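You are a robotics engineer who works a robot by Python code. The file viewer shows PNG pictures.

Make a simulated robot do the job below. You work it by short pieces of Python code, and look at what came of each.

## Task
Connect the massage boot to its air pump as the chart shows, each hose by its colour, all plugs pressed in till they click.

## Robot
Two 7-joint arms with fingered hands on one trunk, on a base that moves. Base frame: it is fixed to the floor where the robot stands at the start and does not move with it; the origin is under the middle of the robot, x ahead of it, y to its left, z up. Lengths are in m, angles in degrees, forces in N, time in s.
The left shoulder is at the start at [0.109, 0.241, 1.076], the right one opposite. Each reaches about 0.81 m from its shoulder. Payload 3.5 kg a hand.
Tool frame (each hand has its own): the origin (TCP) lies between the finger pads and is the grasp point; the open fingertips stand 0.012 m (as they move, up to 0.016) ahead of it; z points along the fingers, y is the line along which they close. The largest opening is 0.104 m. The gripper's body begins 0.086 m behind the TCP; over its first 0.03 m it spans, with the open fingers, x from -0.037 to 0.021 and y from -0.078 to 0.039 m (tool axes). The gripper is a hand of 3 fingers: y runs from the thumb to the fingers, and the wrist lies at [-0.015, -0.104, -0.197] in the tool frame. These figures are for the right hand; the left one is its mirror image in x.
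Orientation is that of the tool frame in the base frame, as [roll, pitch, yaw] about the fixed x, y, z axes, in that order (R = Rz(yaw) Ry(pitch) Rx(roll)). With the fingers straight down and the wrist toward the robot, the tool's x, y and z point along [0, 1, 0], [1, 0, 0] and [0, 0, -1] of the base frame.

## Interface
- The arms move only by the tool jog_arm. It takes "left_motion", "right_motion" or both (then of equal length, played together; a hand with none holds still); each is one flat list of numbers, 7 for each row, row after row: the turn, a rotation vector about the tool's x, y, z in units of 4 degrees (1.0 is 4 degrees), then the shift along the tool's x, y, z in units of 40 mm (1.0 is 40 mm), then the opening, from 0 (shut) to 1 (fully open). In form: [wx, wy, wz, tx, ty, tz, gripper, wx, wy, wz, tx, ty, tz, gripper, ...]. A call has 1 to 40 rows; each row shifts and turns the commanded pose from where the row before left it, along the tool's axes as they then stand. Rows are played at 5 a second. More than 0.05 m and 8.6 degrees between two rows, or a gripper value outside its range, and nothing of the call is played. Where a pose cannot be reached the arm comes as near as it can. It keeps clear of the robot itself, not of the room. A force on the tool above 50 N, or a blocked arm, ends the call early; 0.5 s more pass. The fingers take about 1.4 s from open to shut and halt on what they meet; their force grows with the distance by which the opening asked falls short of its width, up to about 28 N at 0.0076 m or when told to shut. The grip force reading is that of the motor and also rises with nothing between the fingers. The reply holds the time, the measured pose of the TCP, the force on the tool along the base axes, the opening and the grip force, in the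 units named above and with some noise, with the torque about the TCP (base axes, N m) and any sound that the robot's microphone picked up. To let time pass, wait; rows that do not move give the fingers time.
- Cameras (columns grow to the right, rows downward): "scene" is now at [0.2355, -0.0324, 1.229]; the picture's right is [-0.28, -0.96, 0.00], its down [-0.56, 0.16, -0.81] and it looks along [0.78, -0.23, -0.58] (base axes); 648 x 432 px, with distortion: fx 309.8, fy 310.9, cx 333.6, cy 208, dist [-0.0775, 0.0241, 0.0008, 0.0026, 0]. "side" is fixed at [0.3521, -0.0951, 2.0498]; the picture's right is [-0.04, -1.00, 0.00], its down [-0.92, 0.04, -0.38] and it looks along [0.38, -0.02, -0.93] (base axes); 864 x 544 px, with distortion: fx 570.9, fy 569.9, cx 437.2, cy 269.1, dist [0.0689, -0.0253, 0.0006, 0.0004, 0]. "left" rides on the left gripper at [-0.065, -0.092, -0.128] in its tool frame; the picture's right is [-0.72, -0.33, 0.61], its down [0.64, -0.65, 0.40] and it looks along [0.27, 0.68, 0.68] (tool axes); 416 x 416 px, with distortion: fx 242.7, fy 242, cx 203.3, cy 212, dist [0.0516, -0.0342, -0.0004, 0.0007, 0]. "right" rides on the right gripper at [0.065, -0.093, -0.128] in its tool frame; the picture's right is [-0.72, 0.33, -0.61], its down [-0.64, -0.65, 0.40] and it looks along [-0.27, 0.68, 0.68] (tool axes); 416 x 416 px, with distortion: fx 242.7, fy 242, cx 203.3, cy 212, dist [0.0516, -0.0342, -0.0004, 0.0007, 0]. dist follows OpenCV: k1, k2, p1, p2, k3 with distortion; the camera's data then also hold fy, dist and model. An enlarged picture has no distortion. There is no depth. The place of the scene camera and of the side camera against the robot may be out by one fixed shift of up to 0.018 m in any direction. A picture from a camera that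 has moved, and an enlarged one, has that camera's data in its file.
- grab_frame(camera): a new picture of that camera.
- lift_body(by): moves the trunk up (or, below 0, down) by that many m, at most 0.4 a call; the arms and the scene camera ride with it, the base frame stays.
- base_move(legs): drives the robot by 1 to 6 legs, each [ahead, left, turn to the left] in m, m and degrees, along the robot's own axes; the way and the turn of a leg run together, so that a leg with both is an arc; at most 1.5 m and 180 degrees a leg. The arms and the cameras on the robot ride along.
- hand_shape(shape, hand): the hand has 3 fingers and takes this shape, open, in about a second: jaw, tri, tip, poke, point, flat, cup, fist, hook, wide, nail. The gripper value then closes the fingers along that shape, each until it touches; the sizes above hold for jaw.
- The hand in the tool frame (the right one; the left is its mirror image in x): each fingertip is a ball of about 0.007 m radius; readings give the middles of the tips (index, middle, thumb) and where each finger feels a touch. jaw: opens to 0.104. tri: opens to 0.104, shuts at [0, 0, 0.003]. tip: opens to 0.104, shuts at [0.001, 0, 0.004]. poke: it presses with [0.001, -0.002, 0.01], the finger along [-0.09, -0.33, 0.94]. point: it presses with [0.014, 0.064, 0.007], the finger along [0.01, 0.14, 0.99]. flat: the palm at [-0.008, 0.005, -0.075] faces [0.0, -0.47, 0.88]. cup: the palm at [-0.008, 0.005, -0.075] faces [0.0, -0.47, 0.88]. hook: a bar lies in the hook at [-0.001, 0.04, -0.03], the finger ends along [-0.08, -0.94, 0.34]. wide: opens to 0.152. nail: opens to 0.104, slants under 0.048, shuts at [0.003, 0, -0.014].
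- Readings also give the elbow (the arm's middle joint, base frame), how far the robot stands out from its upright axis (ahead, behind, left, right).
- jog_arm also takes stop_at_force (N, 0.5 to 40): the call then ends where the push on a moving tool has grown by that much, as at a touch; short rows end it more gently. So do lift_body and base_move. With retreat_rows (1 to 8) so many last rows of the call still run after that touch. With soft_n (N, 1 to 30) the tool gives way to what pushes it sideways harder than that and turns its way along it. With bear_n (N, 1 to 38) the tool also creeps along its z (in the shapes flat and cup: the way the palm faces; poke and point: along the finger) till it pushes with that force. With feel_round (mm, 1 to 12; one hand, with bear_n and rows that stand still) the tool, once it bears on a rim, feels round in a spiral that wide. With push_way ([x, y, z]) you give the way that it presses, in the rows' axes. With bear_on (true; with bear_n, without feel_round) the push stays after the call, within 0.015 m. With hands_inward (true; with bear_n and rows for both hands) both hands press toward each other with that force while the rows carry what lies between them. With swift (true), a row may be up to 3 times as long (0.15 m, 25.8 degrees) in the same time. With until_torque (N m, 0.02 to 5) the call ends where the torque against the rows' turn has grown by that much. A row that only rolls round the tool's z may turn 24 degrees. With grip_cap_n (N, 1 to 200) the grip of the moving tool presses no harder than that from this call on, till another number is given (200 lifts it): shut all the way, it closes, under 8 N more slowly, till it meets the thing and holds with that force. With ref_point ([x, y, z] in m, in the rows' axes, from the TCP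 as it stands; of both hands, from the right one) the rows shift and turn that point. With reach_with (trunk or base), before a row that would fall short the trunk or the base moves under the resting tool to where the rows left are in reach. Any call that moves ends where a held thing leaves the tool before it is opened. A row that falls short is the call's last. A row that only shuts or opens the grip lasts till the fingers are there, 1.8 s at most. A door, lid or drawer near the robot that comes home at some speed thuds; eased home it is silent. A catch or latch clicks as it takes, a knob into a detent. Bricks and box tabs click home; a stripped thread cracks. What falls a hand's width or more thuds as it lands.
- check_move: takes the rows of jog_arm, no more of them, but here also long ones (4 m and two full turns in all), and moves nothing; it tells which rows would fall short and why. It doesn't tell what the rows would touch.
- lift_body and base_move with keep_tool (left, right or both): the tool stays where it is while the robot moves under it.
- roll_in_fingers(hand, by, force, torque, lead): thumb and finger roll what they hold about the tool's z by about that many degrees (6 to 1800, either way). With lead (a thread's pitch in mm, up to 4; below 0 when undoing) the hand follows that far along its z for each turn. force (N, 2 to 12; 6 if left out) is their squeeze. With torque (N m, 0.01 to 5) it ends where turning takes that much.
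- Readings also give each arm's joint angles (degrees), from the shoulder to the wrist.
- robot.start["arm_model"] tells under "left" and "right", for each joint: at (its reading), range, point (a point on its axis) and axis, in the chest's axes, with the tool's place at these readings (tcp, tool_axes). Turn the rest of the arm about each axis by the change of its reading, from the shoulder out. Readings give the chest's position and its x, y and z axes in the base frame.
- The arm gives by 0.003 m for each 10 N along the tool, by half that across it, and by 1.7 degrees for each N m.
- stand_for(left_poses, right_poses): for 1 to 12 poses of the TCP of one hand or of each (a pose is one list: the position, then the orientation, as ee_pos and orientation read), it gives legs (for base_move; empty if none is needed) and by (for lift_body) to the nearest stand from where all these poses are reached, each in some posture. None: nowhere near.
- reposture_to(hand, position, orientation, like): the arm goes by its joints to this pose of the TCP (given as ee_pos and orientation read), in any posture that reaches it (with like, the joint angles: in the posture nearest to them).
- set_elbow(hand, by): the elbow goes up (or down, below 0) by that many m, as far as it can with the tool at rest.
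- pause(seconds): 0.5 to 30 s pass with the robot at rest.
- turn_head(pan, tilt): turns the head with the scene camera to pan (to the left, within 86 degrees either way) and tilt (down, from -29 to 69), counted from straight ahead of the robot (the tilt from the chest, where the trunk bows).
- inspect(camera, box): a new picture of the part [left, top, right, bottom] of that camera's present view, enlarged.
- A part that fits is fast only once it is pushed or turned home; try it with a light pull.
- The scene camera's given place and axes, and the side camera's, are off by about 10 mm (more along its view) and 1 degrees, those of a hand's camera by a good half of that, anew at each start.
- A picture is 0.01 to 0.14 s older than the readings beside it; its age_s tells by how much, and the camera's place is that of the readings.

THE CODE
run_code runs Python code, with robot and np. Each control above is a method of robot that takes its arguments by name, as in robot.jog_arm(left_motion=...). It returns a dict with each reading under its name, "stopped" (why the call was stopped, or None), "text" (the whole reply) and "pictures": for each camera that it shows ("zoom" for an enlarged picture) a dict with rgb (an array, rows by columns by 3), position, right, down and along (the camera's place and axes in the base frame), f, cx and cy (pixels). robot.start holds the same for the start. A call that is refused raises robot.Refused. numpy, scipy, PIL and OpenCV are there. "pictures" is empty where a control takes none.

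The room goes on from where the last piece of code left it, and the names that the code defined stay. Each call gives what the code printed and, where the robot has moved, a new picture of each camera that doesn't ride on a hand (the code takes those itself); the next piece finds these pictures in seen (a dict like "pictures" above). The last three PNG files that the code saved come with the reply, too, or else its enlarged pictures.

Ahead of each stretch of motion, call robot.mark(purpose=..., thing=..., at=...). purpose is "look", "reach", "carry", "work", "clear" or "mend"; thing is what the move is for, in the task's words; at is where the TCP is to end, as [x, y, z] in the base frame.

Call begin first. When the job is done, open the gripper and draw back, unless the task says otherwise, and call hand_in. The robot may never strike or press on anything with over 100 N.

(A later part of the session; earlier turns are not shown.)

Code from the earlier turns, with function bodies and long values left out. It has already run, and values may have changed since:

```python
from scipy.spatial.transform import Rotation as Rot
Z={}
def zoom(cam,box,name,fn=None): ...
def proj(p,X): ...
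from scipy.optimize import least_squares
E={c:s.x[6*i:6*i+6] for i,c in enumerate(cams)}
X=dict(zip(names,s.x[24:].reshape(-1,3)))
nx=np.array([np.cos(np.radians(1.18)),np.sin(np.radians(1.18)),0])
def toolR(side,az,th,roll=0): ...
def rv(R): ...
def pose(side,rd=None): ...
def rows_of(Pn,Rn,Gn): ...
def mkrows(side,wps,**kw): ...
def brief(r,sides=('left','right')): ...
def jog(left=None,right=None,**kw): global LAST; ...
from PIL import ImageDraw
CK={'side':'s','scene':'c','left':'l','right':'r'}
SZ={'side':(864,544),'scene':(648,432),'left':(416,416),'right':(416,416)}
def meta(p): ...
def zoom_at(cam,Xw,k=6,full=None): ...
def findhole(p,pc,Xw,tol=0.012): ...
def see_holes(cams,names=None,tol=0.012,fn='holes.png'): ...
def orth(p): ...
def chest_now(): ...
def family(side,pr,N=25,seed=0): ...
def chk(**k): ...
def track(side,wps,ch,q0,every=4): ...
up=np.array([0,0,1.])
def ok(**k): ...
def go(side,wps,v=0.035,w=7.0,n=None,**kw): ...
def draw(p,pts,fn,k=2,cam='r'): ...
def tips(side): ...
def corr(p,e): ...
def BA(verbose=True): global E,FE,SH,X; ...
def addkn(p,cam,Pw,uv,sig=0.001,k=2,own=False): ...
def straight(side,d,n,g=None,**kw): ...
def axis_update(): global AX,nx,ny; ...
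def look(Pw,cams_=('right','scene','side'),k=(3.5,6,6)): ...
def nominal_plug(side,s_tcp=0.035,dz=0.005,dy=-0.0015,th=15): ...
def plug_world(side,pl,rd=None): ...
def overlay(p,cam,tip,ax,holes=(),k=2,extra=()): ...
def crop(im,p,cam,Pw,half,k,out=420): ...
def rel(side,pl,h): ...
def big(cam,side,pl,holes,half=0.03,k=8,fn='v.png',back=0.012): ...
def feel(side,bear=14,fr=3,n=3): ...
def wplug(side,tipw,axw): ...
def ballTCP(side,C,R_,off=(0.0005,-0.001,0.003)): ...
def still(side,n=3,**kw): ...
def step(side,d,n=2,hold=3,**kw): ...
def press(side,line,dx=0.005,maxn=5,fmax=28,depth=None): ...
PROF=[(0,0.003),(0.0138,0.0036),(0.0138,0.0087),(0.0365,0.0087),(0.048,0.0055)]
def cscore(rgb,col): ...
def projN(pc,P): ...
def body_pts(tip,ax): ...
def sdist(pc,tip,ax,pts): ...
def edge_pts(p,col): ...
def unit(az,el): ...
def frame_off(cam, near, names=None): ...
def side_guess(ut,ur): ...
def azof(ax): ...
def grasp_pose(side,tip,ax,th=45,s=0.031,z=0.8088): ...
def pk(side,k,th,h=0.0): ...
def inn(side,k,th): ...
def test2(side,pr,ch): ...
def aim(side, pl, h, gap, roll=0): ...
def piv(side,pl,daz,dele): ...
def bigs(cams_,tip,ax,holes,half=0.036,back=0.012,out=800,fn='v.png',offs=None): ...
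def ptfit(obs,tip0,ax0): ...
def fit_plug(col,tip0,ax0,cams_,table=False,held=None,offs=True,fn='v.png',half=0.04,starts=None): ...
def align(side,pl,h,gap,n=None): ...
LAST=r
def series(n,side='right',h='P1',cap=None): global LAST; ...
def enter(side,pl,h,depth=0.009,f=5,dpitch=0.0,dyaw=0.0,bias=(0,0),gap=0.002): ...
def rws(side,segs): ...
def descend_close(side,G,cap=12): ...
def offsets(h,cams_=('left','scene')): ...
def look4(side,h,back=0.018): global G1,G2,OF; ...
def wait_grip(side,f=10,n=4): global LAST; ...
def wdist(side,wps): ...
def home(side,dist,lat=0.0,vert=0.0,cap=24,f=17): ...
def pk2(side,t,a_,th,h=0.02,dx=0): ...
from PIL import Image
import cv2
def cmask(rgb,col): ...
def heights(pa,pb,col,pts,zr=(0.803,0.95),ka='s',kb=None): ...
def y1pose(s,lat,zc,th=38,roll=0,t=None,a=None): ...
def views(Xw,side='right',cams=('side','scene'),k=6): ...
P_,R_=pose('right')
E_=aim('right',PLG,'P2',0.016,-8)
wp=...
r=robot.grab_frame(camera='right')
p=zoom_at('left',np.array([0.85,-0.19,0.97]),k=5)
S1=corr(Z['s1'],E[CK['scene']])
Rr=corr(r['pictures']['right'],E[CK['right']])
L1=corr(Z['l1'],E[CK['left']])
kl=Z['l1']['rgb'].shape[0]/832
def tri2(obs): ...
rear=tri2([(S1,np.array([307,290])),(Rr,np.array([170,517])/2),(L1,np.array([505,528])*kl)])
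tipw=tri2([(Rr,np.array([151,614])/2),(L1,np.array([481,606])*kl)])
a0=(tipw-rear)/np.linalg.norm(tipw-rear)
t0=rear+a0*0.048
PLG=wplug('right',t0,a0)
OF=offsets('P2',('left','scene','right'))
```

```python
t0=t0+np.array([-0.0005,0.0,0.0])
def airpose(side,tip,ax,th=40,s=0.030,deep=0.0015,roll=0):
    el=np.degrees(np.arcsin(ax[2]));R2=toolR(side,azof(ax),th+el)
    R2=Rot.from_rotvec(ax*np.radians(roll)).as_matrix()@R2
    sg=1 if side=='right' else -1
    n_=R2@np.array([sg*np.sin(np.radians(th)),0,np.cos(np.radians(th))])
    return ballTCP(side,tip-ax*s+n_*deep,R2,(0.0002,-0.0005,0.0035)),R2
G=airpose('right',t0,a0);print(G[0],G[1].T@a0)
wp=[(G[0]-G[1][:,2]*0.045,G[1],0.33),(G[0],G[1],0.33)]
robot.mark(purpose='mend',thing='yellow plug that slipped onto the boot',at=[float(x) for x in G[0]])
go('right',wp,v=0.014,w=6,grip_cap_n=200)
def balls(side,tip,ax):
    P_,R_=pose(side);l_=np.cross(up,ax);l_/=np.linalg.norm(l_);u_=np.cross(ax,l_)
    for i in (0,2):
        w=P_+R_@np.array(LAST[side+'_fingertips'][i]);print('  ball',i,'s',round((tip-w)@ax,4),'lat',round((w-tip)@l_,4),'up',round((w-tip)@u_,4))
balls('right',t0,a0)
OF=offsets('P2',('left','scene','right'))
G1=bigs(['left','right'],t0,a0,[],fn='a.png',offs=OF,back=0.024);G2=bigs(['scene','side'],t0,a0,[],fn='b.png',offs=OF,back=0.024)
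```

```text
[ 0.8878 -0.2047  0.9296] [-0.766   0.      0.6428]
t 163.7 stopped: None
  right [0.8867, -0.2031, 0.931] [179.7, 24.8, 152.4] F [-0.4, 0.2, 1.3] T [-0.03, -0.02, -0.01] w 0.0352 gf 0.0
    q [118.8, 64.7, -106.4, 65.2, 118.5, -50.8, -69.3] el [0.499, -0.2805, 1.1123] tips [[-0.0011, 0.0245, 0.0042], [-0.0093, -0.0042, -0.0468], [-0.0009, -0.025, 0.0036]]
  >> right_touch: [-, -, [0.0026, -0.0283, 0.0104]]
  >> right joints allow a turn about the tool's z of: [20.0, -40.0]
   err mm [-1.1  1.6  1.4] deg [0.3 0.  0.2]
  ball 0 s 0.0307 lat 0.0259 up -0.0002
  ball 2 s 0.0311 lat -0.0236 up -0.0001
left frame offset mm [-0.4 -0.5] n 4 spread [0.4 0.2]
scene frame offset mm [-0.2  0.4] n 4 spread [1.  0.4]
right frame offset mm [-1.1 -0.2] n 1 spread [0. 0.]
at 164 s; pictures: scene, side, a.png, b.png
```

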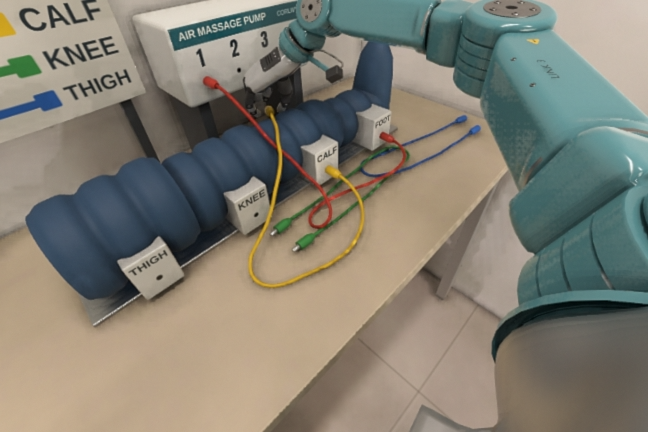

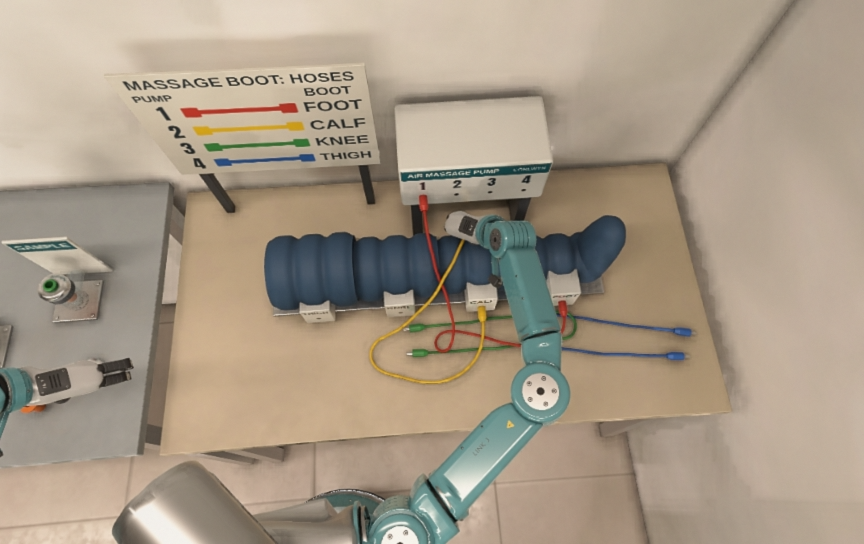

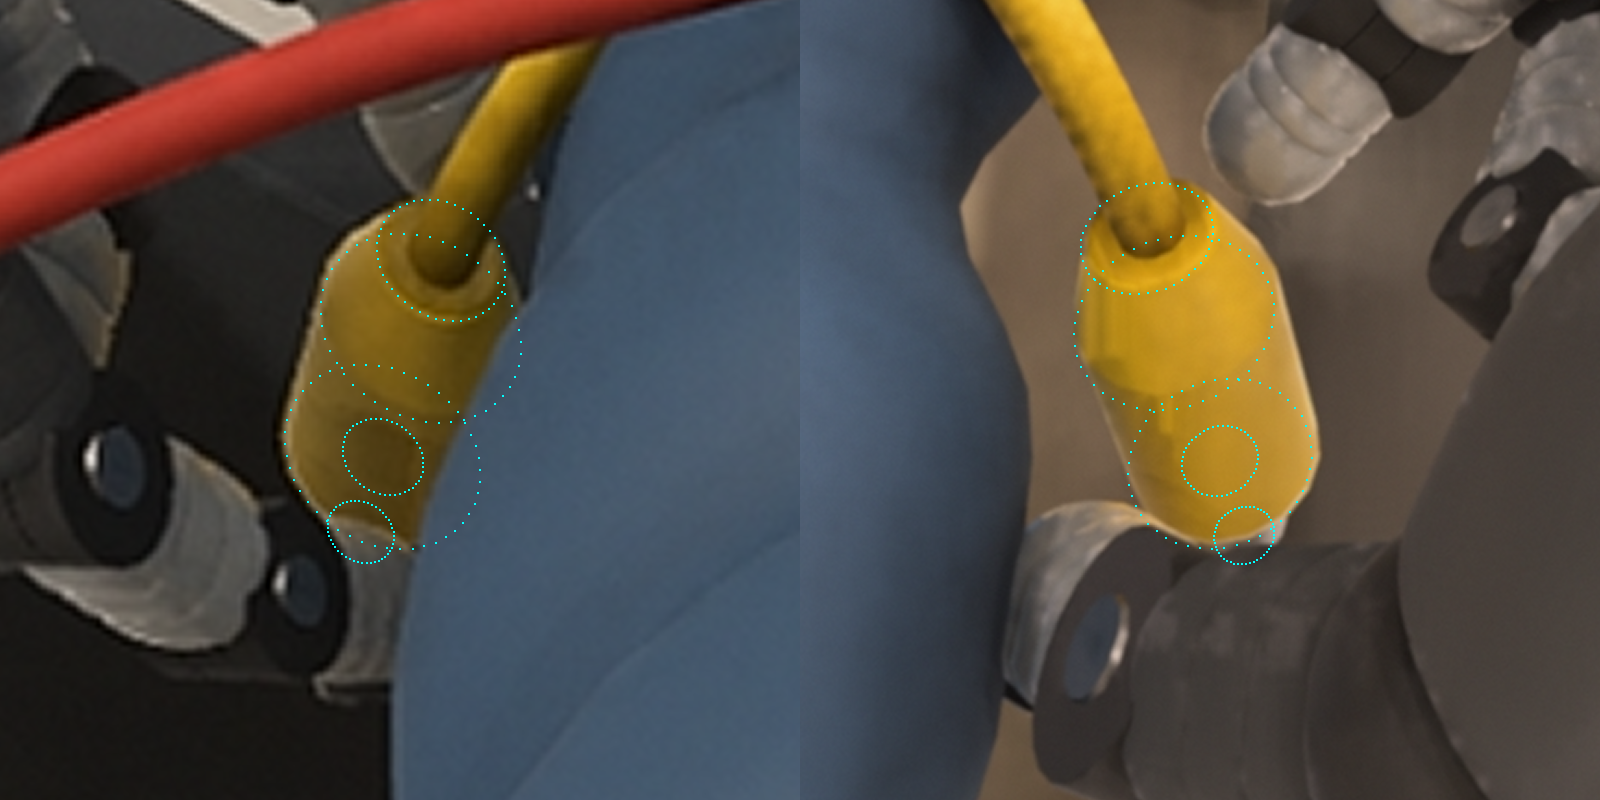

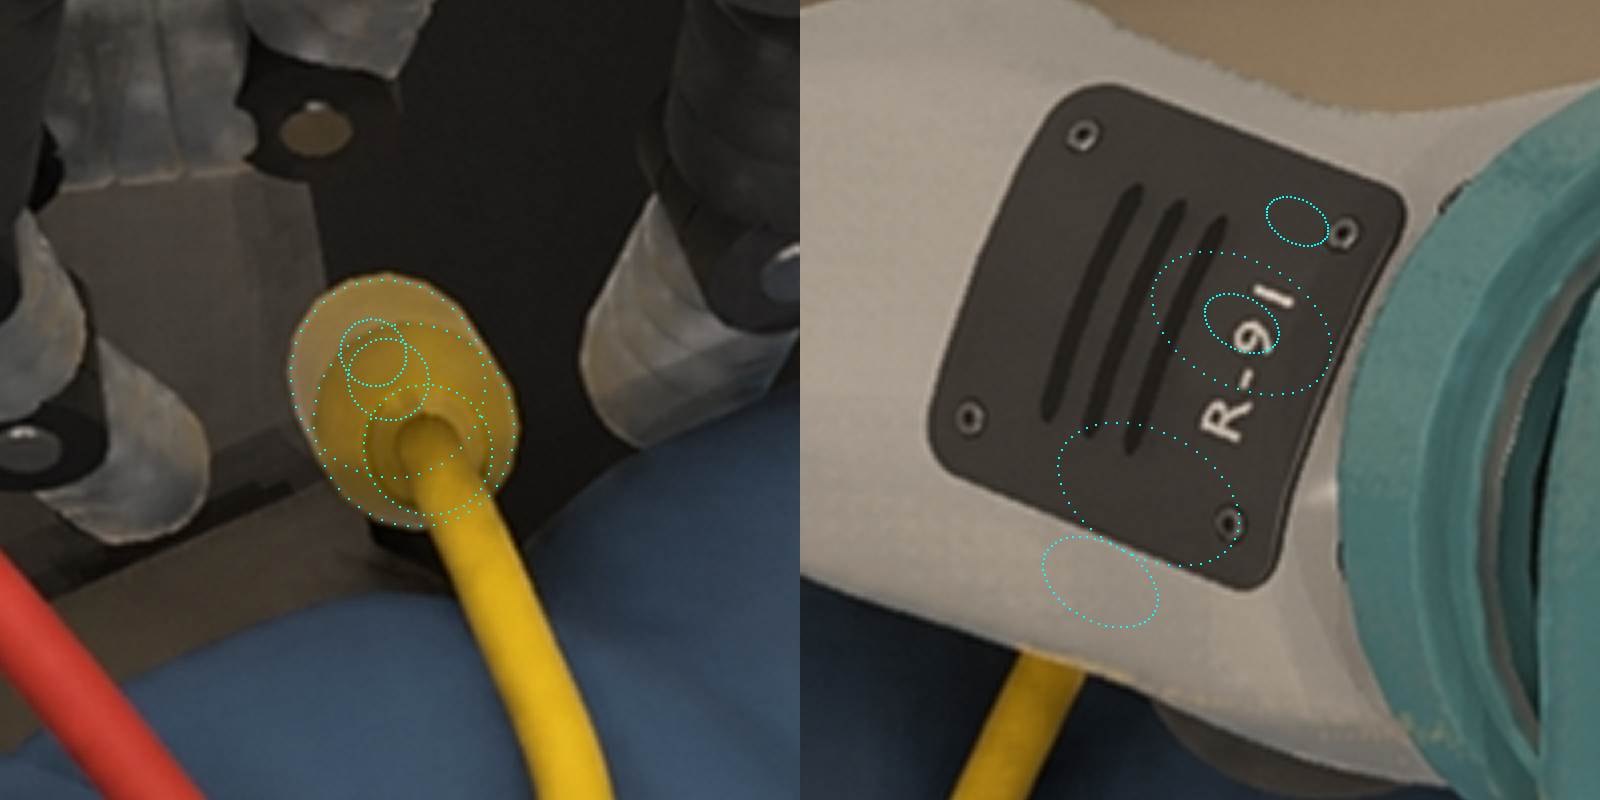

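```python
P_,R_=pose('right');l_=np.cross(up,a0);l_/=np.linalg.norm(l_);u_=np.cross(a0,l_)
d=-u_*0.0012+a0*0.0008
v=list(R_.T@d/0.04)
jog(right=[0,0,0,0,0,0,0.24]+[0,0,0]+[float(x) for x in v]+[0.24]+[0,0,0,0,0,0,0.24]+[0,0,0,0,0,0,0.0]*2,grip_cap_n=20)
wait_grip('right',14,3)
balls('right',t0,a0)
G1=bigs(['left','right'],t0,a0,[],fn='a.png',offs=OF,back=0.024);G2=bigs(['scene','side'],t0,a0,[],fn='b.png',offs=OF,back=0.024)
```

```text
t 166.0 stopped: None
  right [0.8885, -0.204, 0.9278] [179.7, 24.7, 152.3] F [-0.1, -0.5, 0.4] T [0.01, 0.02, -0.02] w 0.0164 gf 20.1
    q [118.4, 64.7, -106.4, 65.0, 118.7, -50.5, -69.7] el [0.4985, -0.2823, 1.1097] tips [[0.0001, 0.0134, 0.0029], [-0.0087, -0.0019, -0.0579], [0.0003, -0.0129, 0.0018]]
  >> left_mean force: [-0.06, 0.02, 0.16]
  >> right_mean force: [-0.36, 0.07, -0.13]
  >> right_touch: [[0.001, 0.0093, 0.0029], -, [-0.0002, -0.0083, 0.0018]]
  >> right joints allow a turn about the tool's z of: [20.0, -40.0]
  ball 0 s 0.0296 lat 0.0149 up -0.0026
  ball 2 s 0.0304 lat -0.0114 up -0.002
at 166 s; pictures: scene, side, a.png, b.png
```

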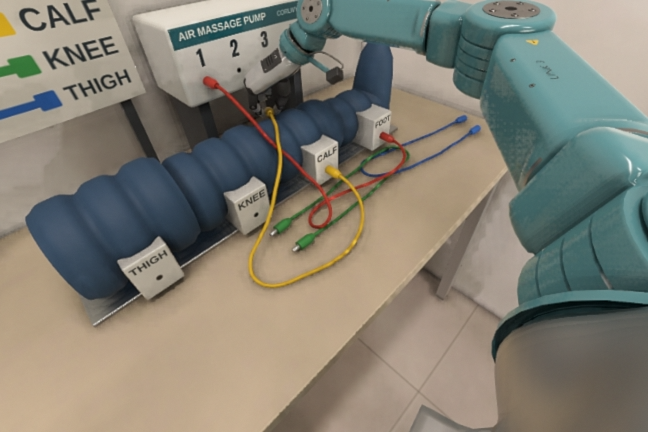

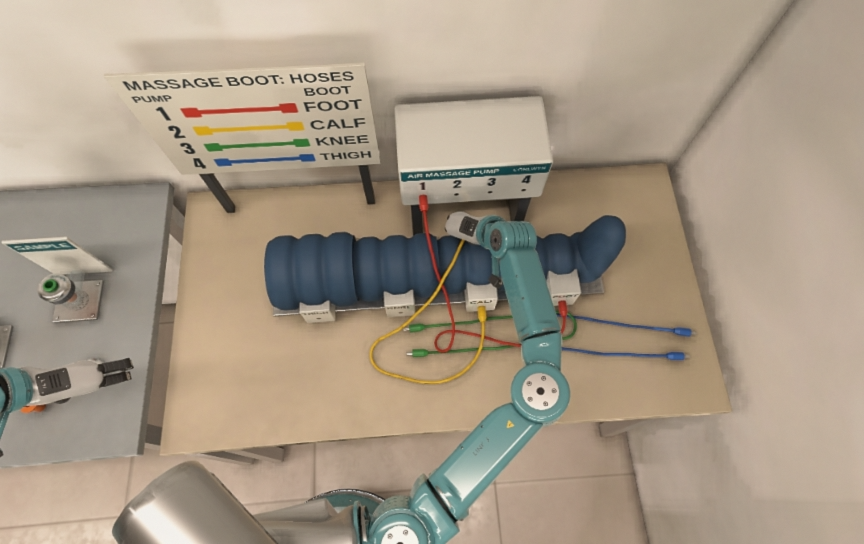

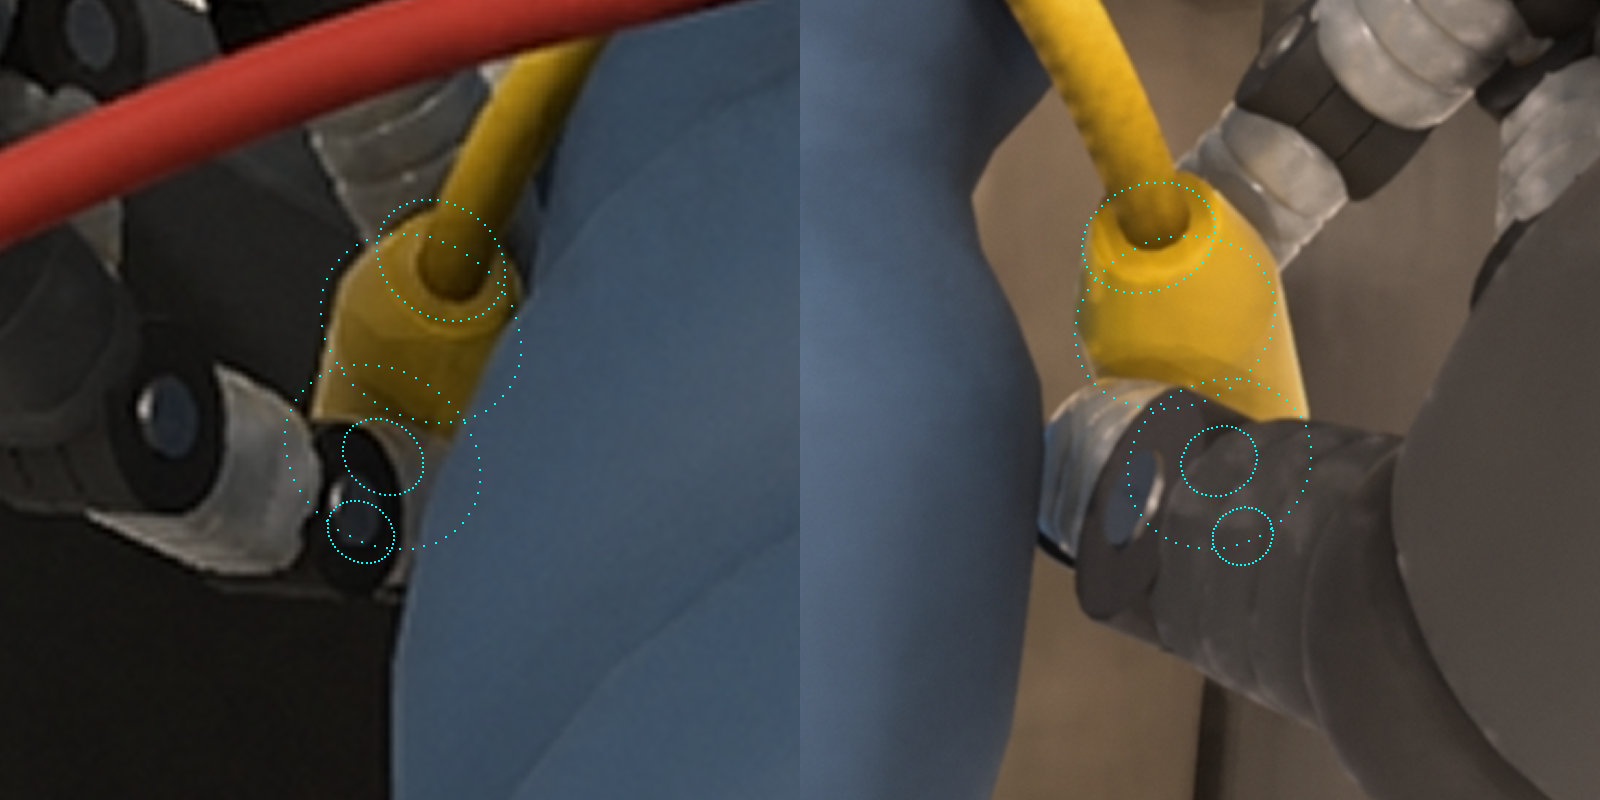

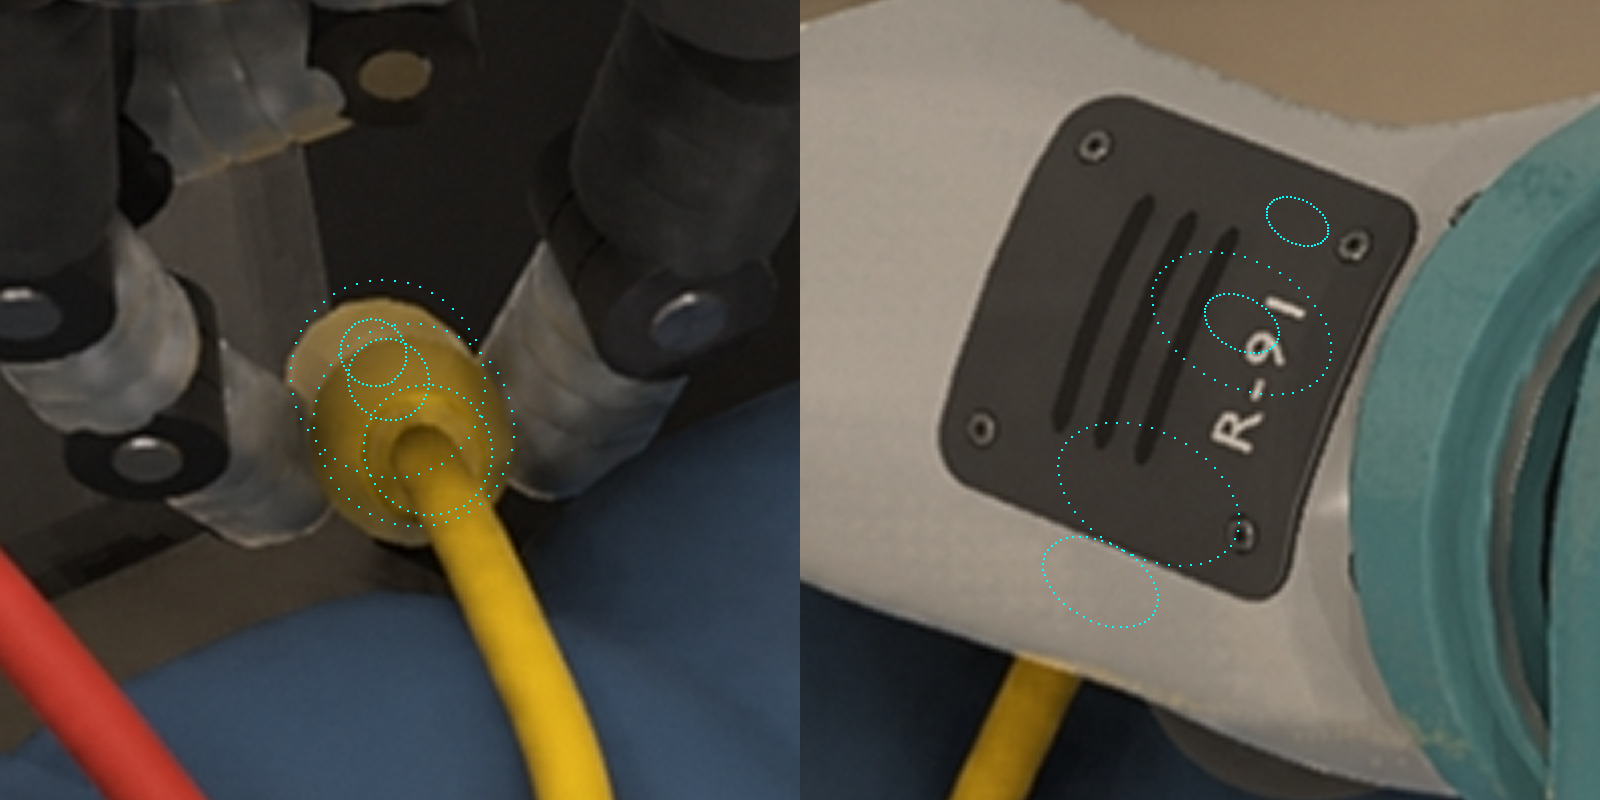

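```python
PLG=wplug('right',t0-u_*0.0016+l_*0.0005,a0)
E_=aim('right',PLG,'P2',0.014,-4);P_,R_=pose('right')
Rm=Rot.from_rotvec(0.6*rv(E_[1]@R_.T)).as_matrix()@R_
wp=[(P_*0.45+E_[0]*0.55-nx*0.010,Rm,0),(E_[0],E_[1],0)]
robot.mark(purpose='carry',thing='yellow plug to pump socket 2',at=[float(x) for x in E_[0]])
go('right',wp,v=0.016,w=5,grip_cap_n=16)
rel('right',PLG,'P2');look4('right','P2')
```

```text
t 168.2 stopped: None
  right [0.8884, -0.1786, 1.0122] [-174.5, 39.8, -175.3] F [-0.4, -0.4, 0.0] T [-0.01, 0.02, -0.01] w 0.0153 gf 15.9
    q [123.5, 63.7, -99.4, 61.4, 127.3, -64.4, -104.0] el [0.5005, -0.2787, 1.1257] tips [[0.0002, 0.0136, 0.0043], [-0.0079, -0.002, -0.0594], [0.0003, -0.0129, 0.0018]]
  >> right_touch: [[0.0005, 0.0097, 0.0036], -, [0.0009, -0.0082, 0.0018]]
  >> right joints allow a turn about the tool's z of: [50.0, -90.0]
   err mm [0.4 0.6 0.2] deg [-0.2 -0.2 -0.2]
tip rel hole mm (in,left,up) [-13.6   0.5   0.3] yaw,pitch -0.2 0.2
left frame offset mm [-0.4 -0.6] n 3 spread [0.3 0.2]
scene frame offset mm [0.1 0. ] n 3 spread [0.1 0.1]
at 170 s; pictures: scene, side, a.png, b.png
```

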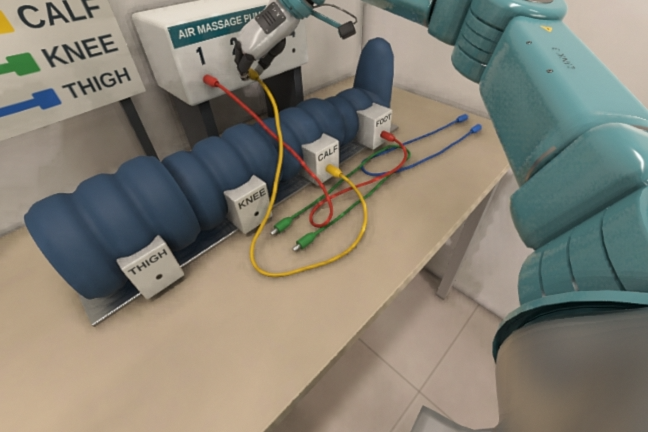

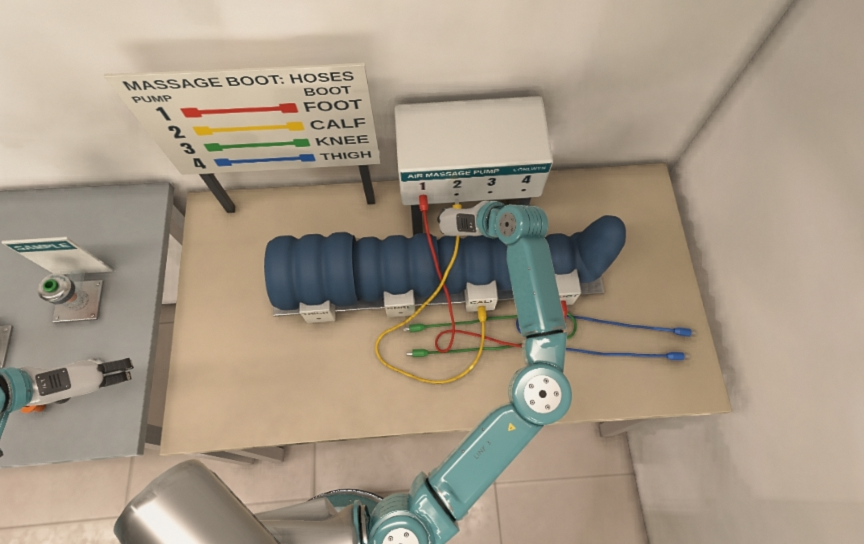

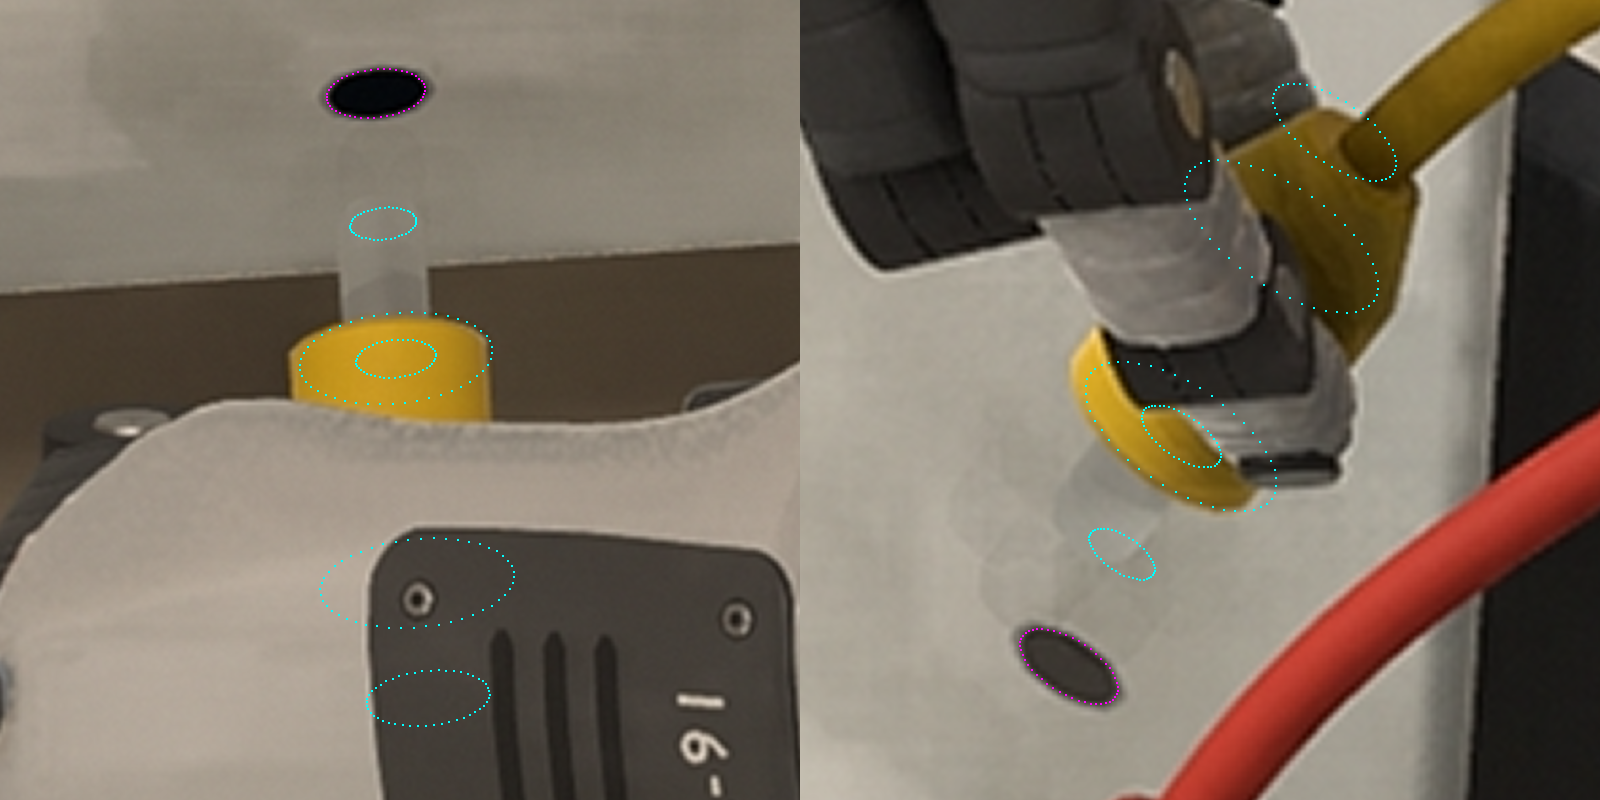

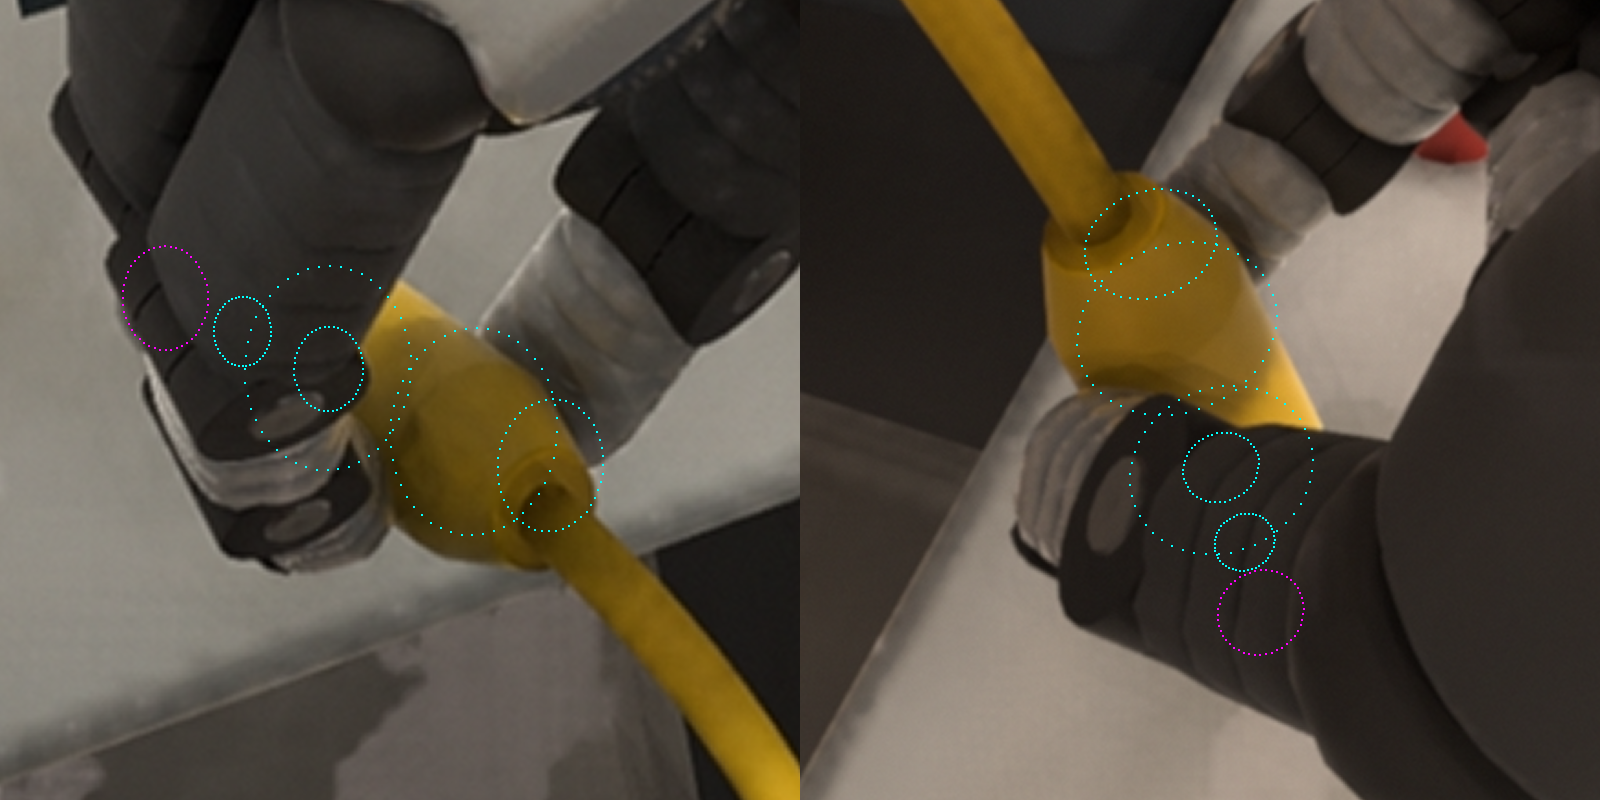

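```python
def enh(fn,boxes,out='c.png',k=3):
    im=np.array(Image.open(fn)).astype(float);L=[]
    for (l0,t0_,r0,b0,lo,hi) in boxes:
        c=cv2.GaussianBlur(im[t0_:b0,l0:r0],(0,0),1.5);c=np.clip((c-lo)/(hi-lo),0,1)*255
        I_=Image.fromarray(c.astype(np.uint8)).resize(((r0-l0)*k,(b0-t0_)*k),Image.BICUBIC);d=ImageDraw.Draw(I_)
        for x in range((l0//20+1)*20,r0,20): d.line([((x-l0)*k,0),((x-l0)*k,8)],fill='red');d.text(((x-l0)*k-10,10),str(x),fill='red')
        for y in range((t0_//20+1)*20,b0,20): d.line([(0,(y-t0_)*k),(8,(y-t0_)*k)],fill='red');d.text((10,(y-t0_)*k-5),str(y),fill='red')
        L.append(I_)
    M=Image.new('RGB',(sum(i.width for i in L),max(i.height for i in L)));x=0
    for i in L: M.paste(i,(x,0));x+=i.width
    M.save(out)
enh('a.png',[(270,160,510,420,90,175),(1020,330,1280,590,130,195)])
```

```text
at 170 s; pictures: c.png
```

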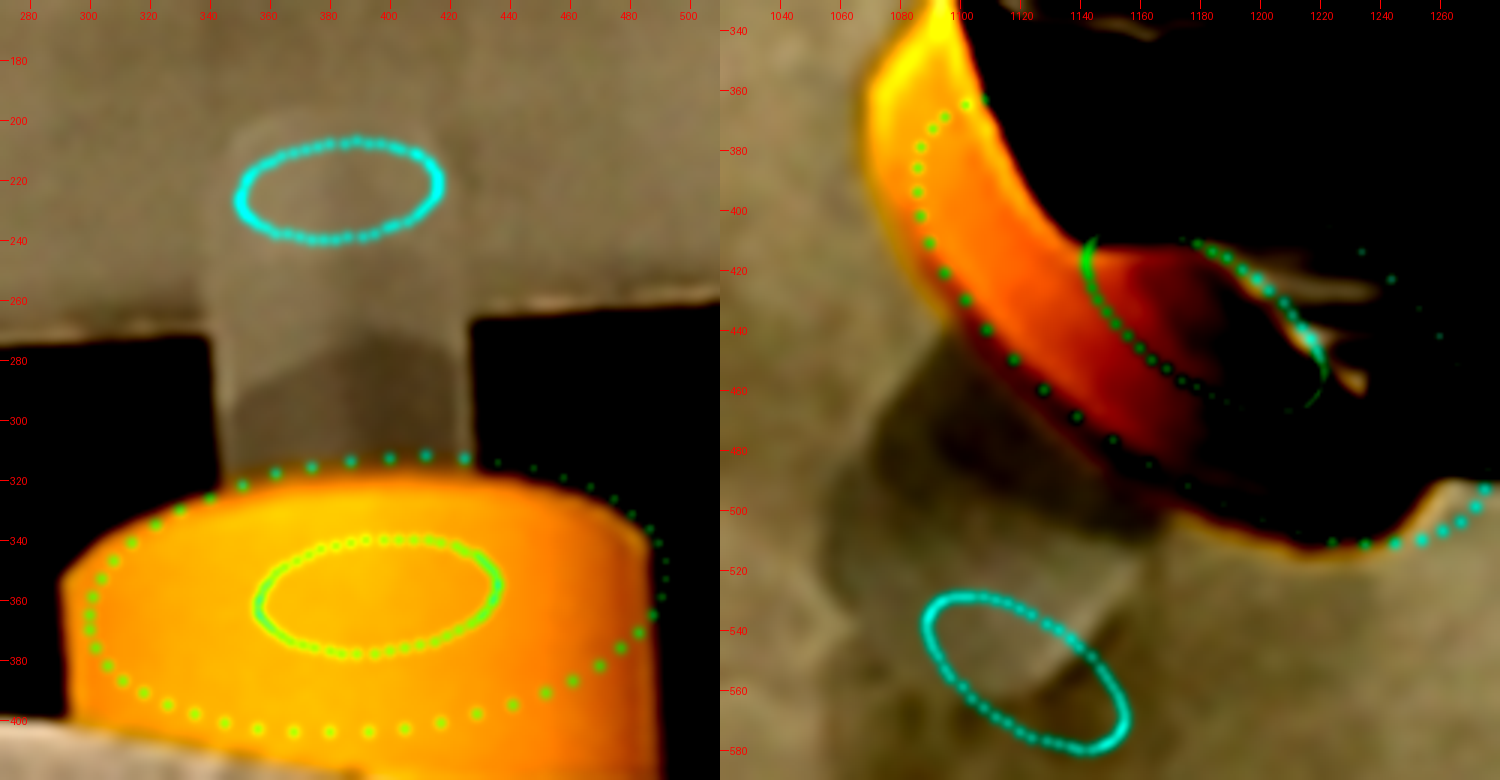

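```python
obs=[(G1['side'],0,(379,210)),(G1['side'],.0138,(388,349)),(G1['left'],0,(1087,535)),(G1['left'],.0138,(1163,432)),(G1['left'],.048,(1360,160)),(G2['scene'],.048,(543,508)),(G2['right'],.048,(1102,220))]
t_,a_=ptfit(obs,*plug_world('right',PLG));PLG=wplug('right',t_,a_);rel('right',PLG,'P2');look4('right','P2')
```

```text
res mm [-0.  -0.2  0.1  0.3 -0.2  0.1  0.2 -0.1  1.1  0.2  0.4  0.   1.4  0.4]
tip rel hole mm (in,left,up) [-13.8   1.1   3.8] yaw,pitch -0.7 8.5
left frame offset mm [-0.4 -0.6] n 3 spread [0.4 0.2]
scene frame offset mm [0.1 0. ] n 3 spread [0.1 0.1]
at 175 s; pictures: a.png, b.png
```

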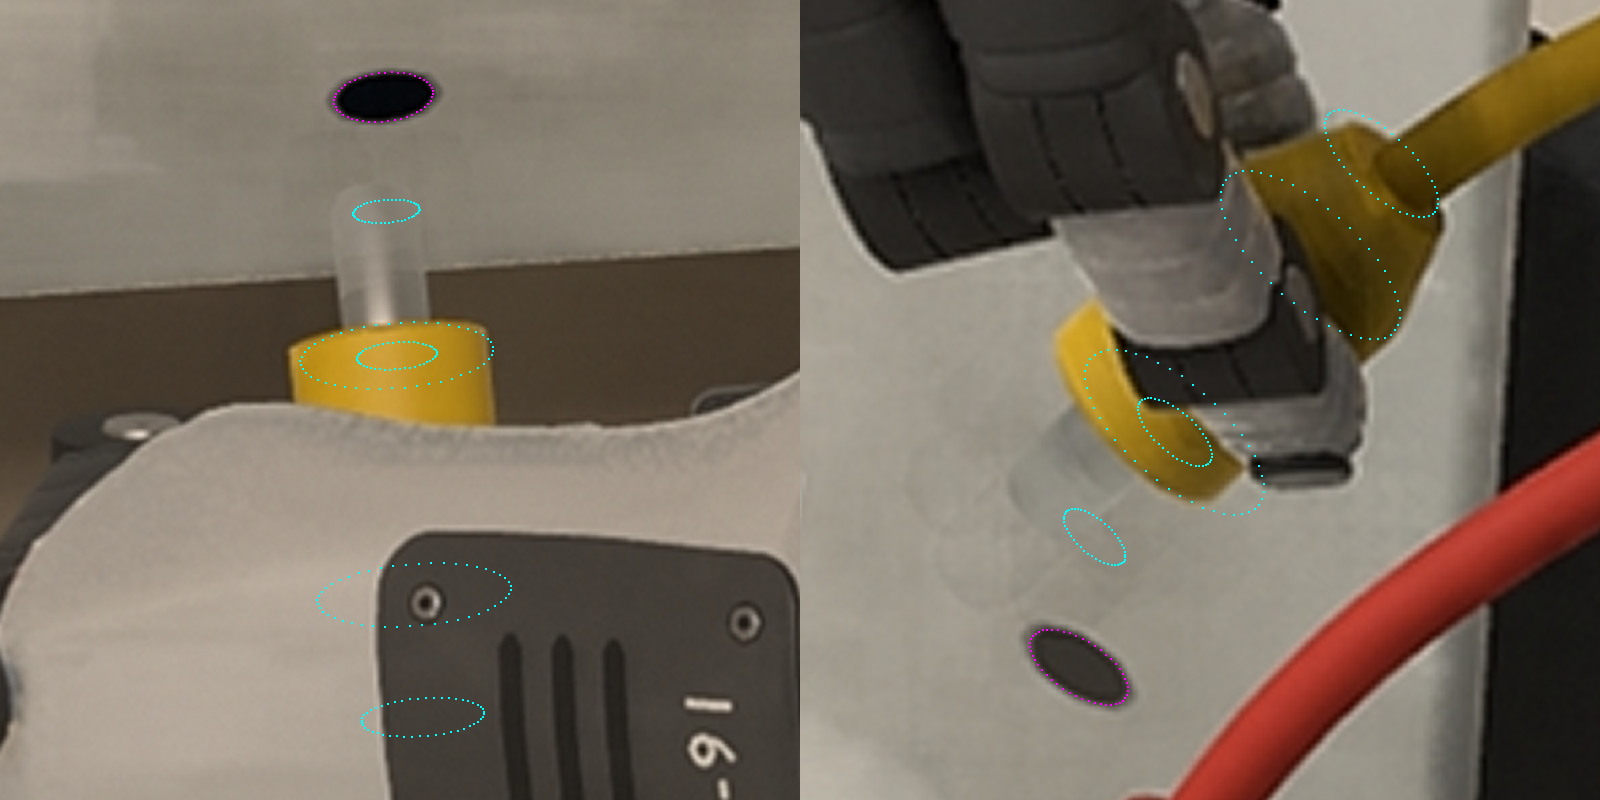

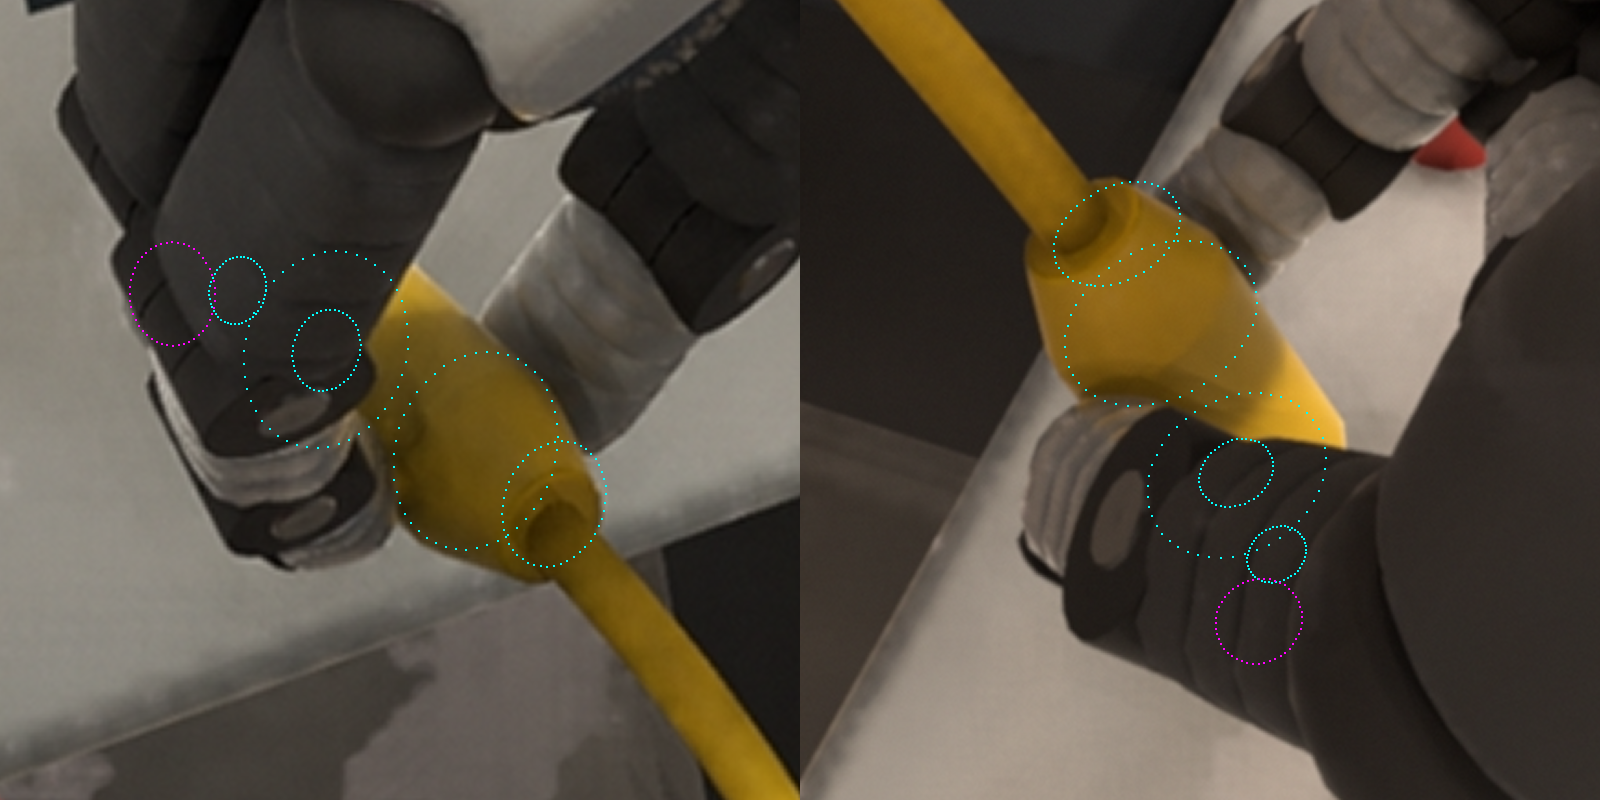

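```python
obs=[(G1['side'],0,(373,193)),(G1['side'],.0138,(389,339)),(G1['left'],0,(1033,502)),(G1['left'],.0138,(1134,419)),(G1['left'],.048,(1388,178)),(G2['scene'],.048,(546,526)),(G2['right'],.048,(1085,228))]
PLGa=PLG
t_,a_=ptfit(obs,*plug_world('right',PLG));PLG=wplug('right',t_,a_);rel('right',PLG,'P2')
print('pivot a',(PLGa[0]-PLGa[1]*0.030).round(4),'b',(PLG[0]-PLG[1]*0.030).round(4))
def pmask(rgb,col):
    f=rgb.astype(np.float32);R,G_,B=f[...,0],f[...,1],f[...,2]
    if col=='Y': m=(R-B>0.58*R)&(G_>0.55*R)&(R>70)
    elif col=='G': m=(G_>1.35*R)&(G_>1.2*B)&(G_>35)
    else: m=(B>2.2*R)&(B>1.55*G_)&(B>70)
    return cv2.morphologyEx(m.astype(np.uint8),cv2.MORPH_OPEN,np.ones((3,3),np.uint8))>0
def boxat(cam,full,Xw,k=6):
    u,v=proj(corr(full,E[CK[cam]]),Xw);W,H=SZ[cam];w,h=W/k,H/k;l0=int(np.clip(u-w/2,0,W-w));t1=int(np.clip(v-h/2,0,H-h));return [l0,t1,int(l0+w),int(t1+h)]
TT2=np.linspace(0,2*np.pi,48,endpoint=False)
def quick(side,h,col,cams,span=65,s_piv=0.030,show=None):
    global PLG
    tip,ax=plug_world(side,PLG);piv=tip-ax*s_piv;D=[]
    for cam in cams:
        p=robot.inspect(camera=cam,box=BOX[cam])['pictures']['zoom'];pc=corr(p,E[CK[cam]])
        sc=p['f']/((tip-pc['position'])@pc['along'])
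        if cam in OF: pc['cx']+=OF[cam][0]*sc;pc['cy']+=OF[cam][1]*sc
        c=projN(pc,(tip-ax*0.0138)[None])[0];r_=int(0.018*sc);x0,y0=max(0,int(c[0])-r_),max(0,int(c[1])-r_)
        vv,uu=np.nonzero(pmask(p['rgb'][y0:y0+2*r_,x0:x0+2*r_],col));D.append((pc,np.c_[uu+x0,vv+y0].astype(float),sc,p))
    C=tip-ax*0.0138
    for it in range(3):
        u=np.cross(ax,up);u/=np.linalg.norm(u);cc=np.outer(np.cos(TT2),u)+np.outer(np.sin(TT2),np.cross(ax,u));A=[];b=[]
        for pc,pts,sc,p in D:
            q=projN(pc,np.vstack([C,C+ax*0.001,C+np.eye(3)*0.001]));J=(q[2:]-q[0]).T/0.001;fw=np.arctan2(*(q[1]-q[0])[::-1])
            an=fw+np.radians(np.linspace(-span,span,9));dd=np.c_[np.cos(an),np.sin(an)]
            hm=(projN(pc,C+cc*0.0087)@dd.T).max(0);ho=(pts@dd.T).max(0)+0.5
            A.append(dd@J/sc);b.append((ho-hm)/sc)
        A=np.vstack(A);b=np.concatenate(b);dx=np.linalg.lstsq(A,b,rcond=None)[0];res=(A@dx-b)*1000
        C=C+dx;ax=(C-piv)/np.linalg.norm(C-piv)
    PLG=wplug(side,C+ax*0.0138,ax);print('quick rms',res.std().round(2),'lever',round(np.linalg.norm(C-piv),4),end=' ');d=rel(side,PLG,h)
    if show:
        M=Image.new('RGB',(600*len(D),600));tip=C+ax*0.0138
        for i,(pc,pts,sc,p) in enumerate(D):
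            c=projN(pc,(tip-ax*0.008)[None])[0];hh=0.024*sc;k=300/hh
            im=Image.fromarray(p['rgb']).transform((600,600),Image.AFFINE,(1/k,0,c[0]+.5-hh,0,1/k,c[1]+.5-hh),Image.BICUBIC);dr=ImageDraw.Draw(im)
            for pts3,colr in [(tip-ax*s_+cc*r_,'cyan') for s_,r_ in PROF]+[(X[h]+0.0045*(np.outer(np.cos(TT2),ny)+np.outer(np.sin(TT2),up)),'magenta')]:
                for u_1,v_1 in (projN(pc,pts3)-c+hh)*k: dr.rectangle([u_1-.5,v_1-.5,u_1+.5,v_1+.5],fill=colr)
            M.paste(im,(600*i,0))
        M.save(show,compress_level=1)
    return d
BOX={cam:boxat(cam,robot.grab_frame(camera=cam)['pictures'][cam],X['P2']-nx*0.015) for cam in ('side','left')}
P_,R_=pose('right');R2=Rot.from_rotvec(ny*np.radians(6)).as_matrix()@R_;R2=Rot.from_rotvec(nx*np.radians(-5)).as_matrix()@R2
P2=X['P2']-nx*0.006-up*0.0015-R2@PLG[0]
robot.mark(purpose='work',thing='yellow plug into pump socket 2',at=[float(x) for x in P2+nx*0.02])
go('right',[(P2,R2,0)],n=4,grip_cap_n=23)
quick('right','P2','Y',('side','left'));LAST=robot.pause(seconds=0.5);print(LAST['clock'],LAST['right_grasp_force'],LAST['right_grip_width']);quick('right','P2','Y',('side','left'),show='a.png')
```

```text
res mm [ 0.1 -0.2 -0.2  0.3 -0.   0.2  0.2 -0.5  0.9  0.5  0.5 -0.2  1.2  0.4]
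tip rel hole mm (in,left,up) [-14.8   2.5   9.7] yaw,pitch 0.9 17.8
pivot a [ 0.0002 -0.0001  0.0025] b [-0.0006  0.0005  0.0018]
t 176.3 stopped: None
  right [0.8943, -0.1827, 1.0046] [-168.8, 33.2, -171.8] F [-0.5, -0.1, 0.5] T [0.0, 0.01, -0.03] w 0.0144 gf 23.1
    q [125.1, 56.2, -104.1, 51.5, 126.7, -70.8, -104.5] el [0.5243, -0.252, 1.1424] tips [[0.0015, 0.0135, 0.0037], [-0.0079, -0.002, -0.0594], [0.0008, -0.0119, 0.0013]]
  >> right_touch: [[0.0015, 0.0108, 0.0026], -, [0.0013, -0.008, 0.0022]]
  >> right joints allow a turn about the tool's z of: [50.0, -30.0]
   err mm [-2.3 -1.3  0.3] deg [-0.2  0.2  0.4]
Traceback (most recent call last):
  File "code123", line 50, in <module>
    quick('right','P2','Y',('side','left'));LAST=robot.pause(seconds=0.5);print(LAST['clock'],LAST['right_grasp_force'],LAST['right_grip_width']);quick('right','P2','Y',('side','left'),show='a.png')
    ~~~~~^^^^^^^^^^^^^^^^^^^^^^^^^^^^^^^^^^
  File "code123", line 30, in quick
    hm=(projN(pc,C+cc*0.0087)@dd.T).max(0);ho=(pts@dd.T).max(0)+0.5
                                              ~~~~~~~~~~~~~~^^^
ValueError: zero-size array to reduction operation maximum which has no identity
at 176 s; pictures: scene, side, 1180_zoom.png, 1181_zoom.png
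```

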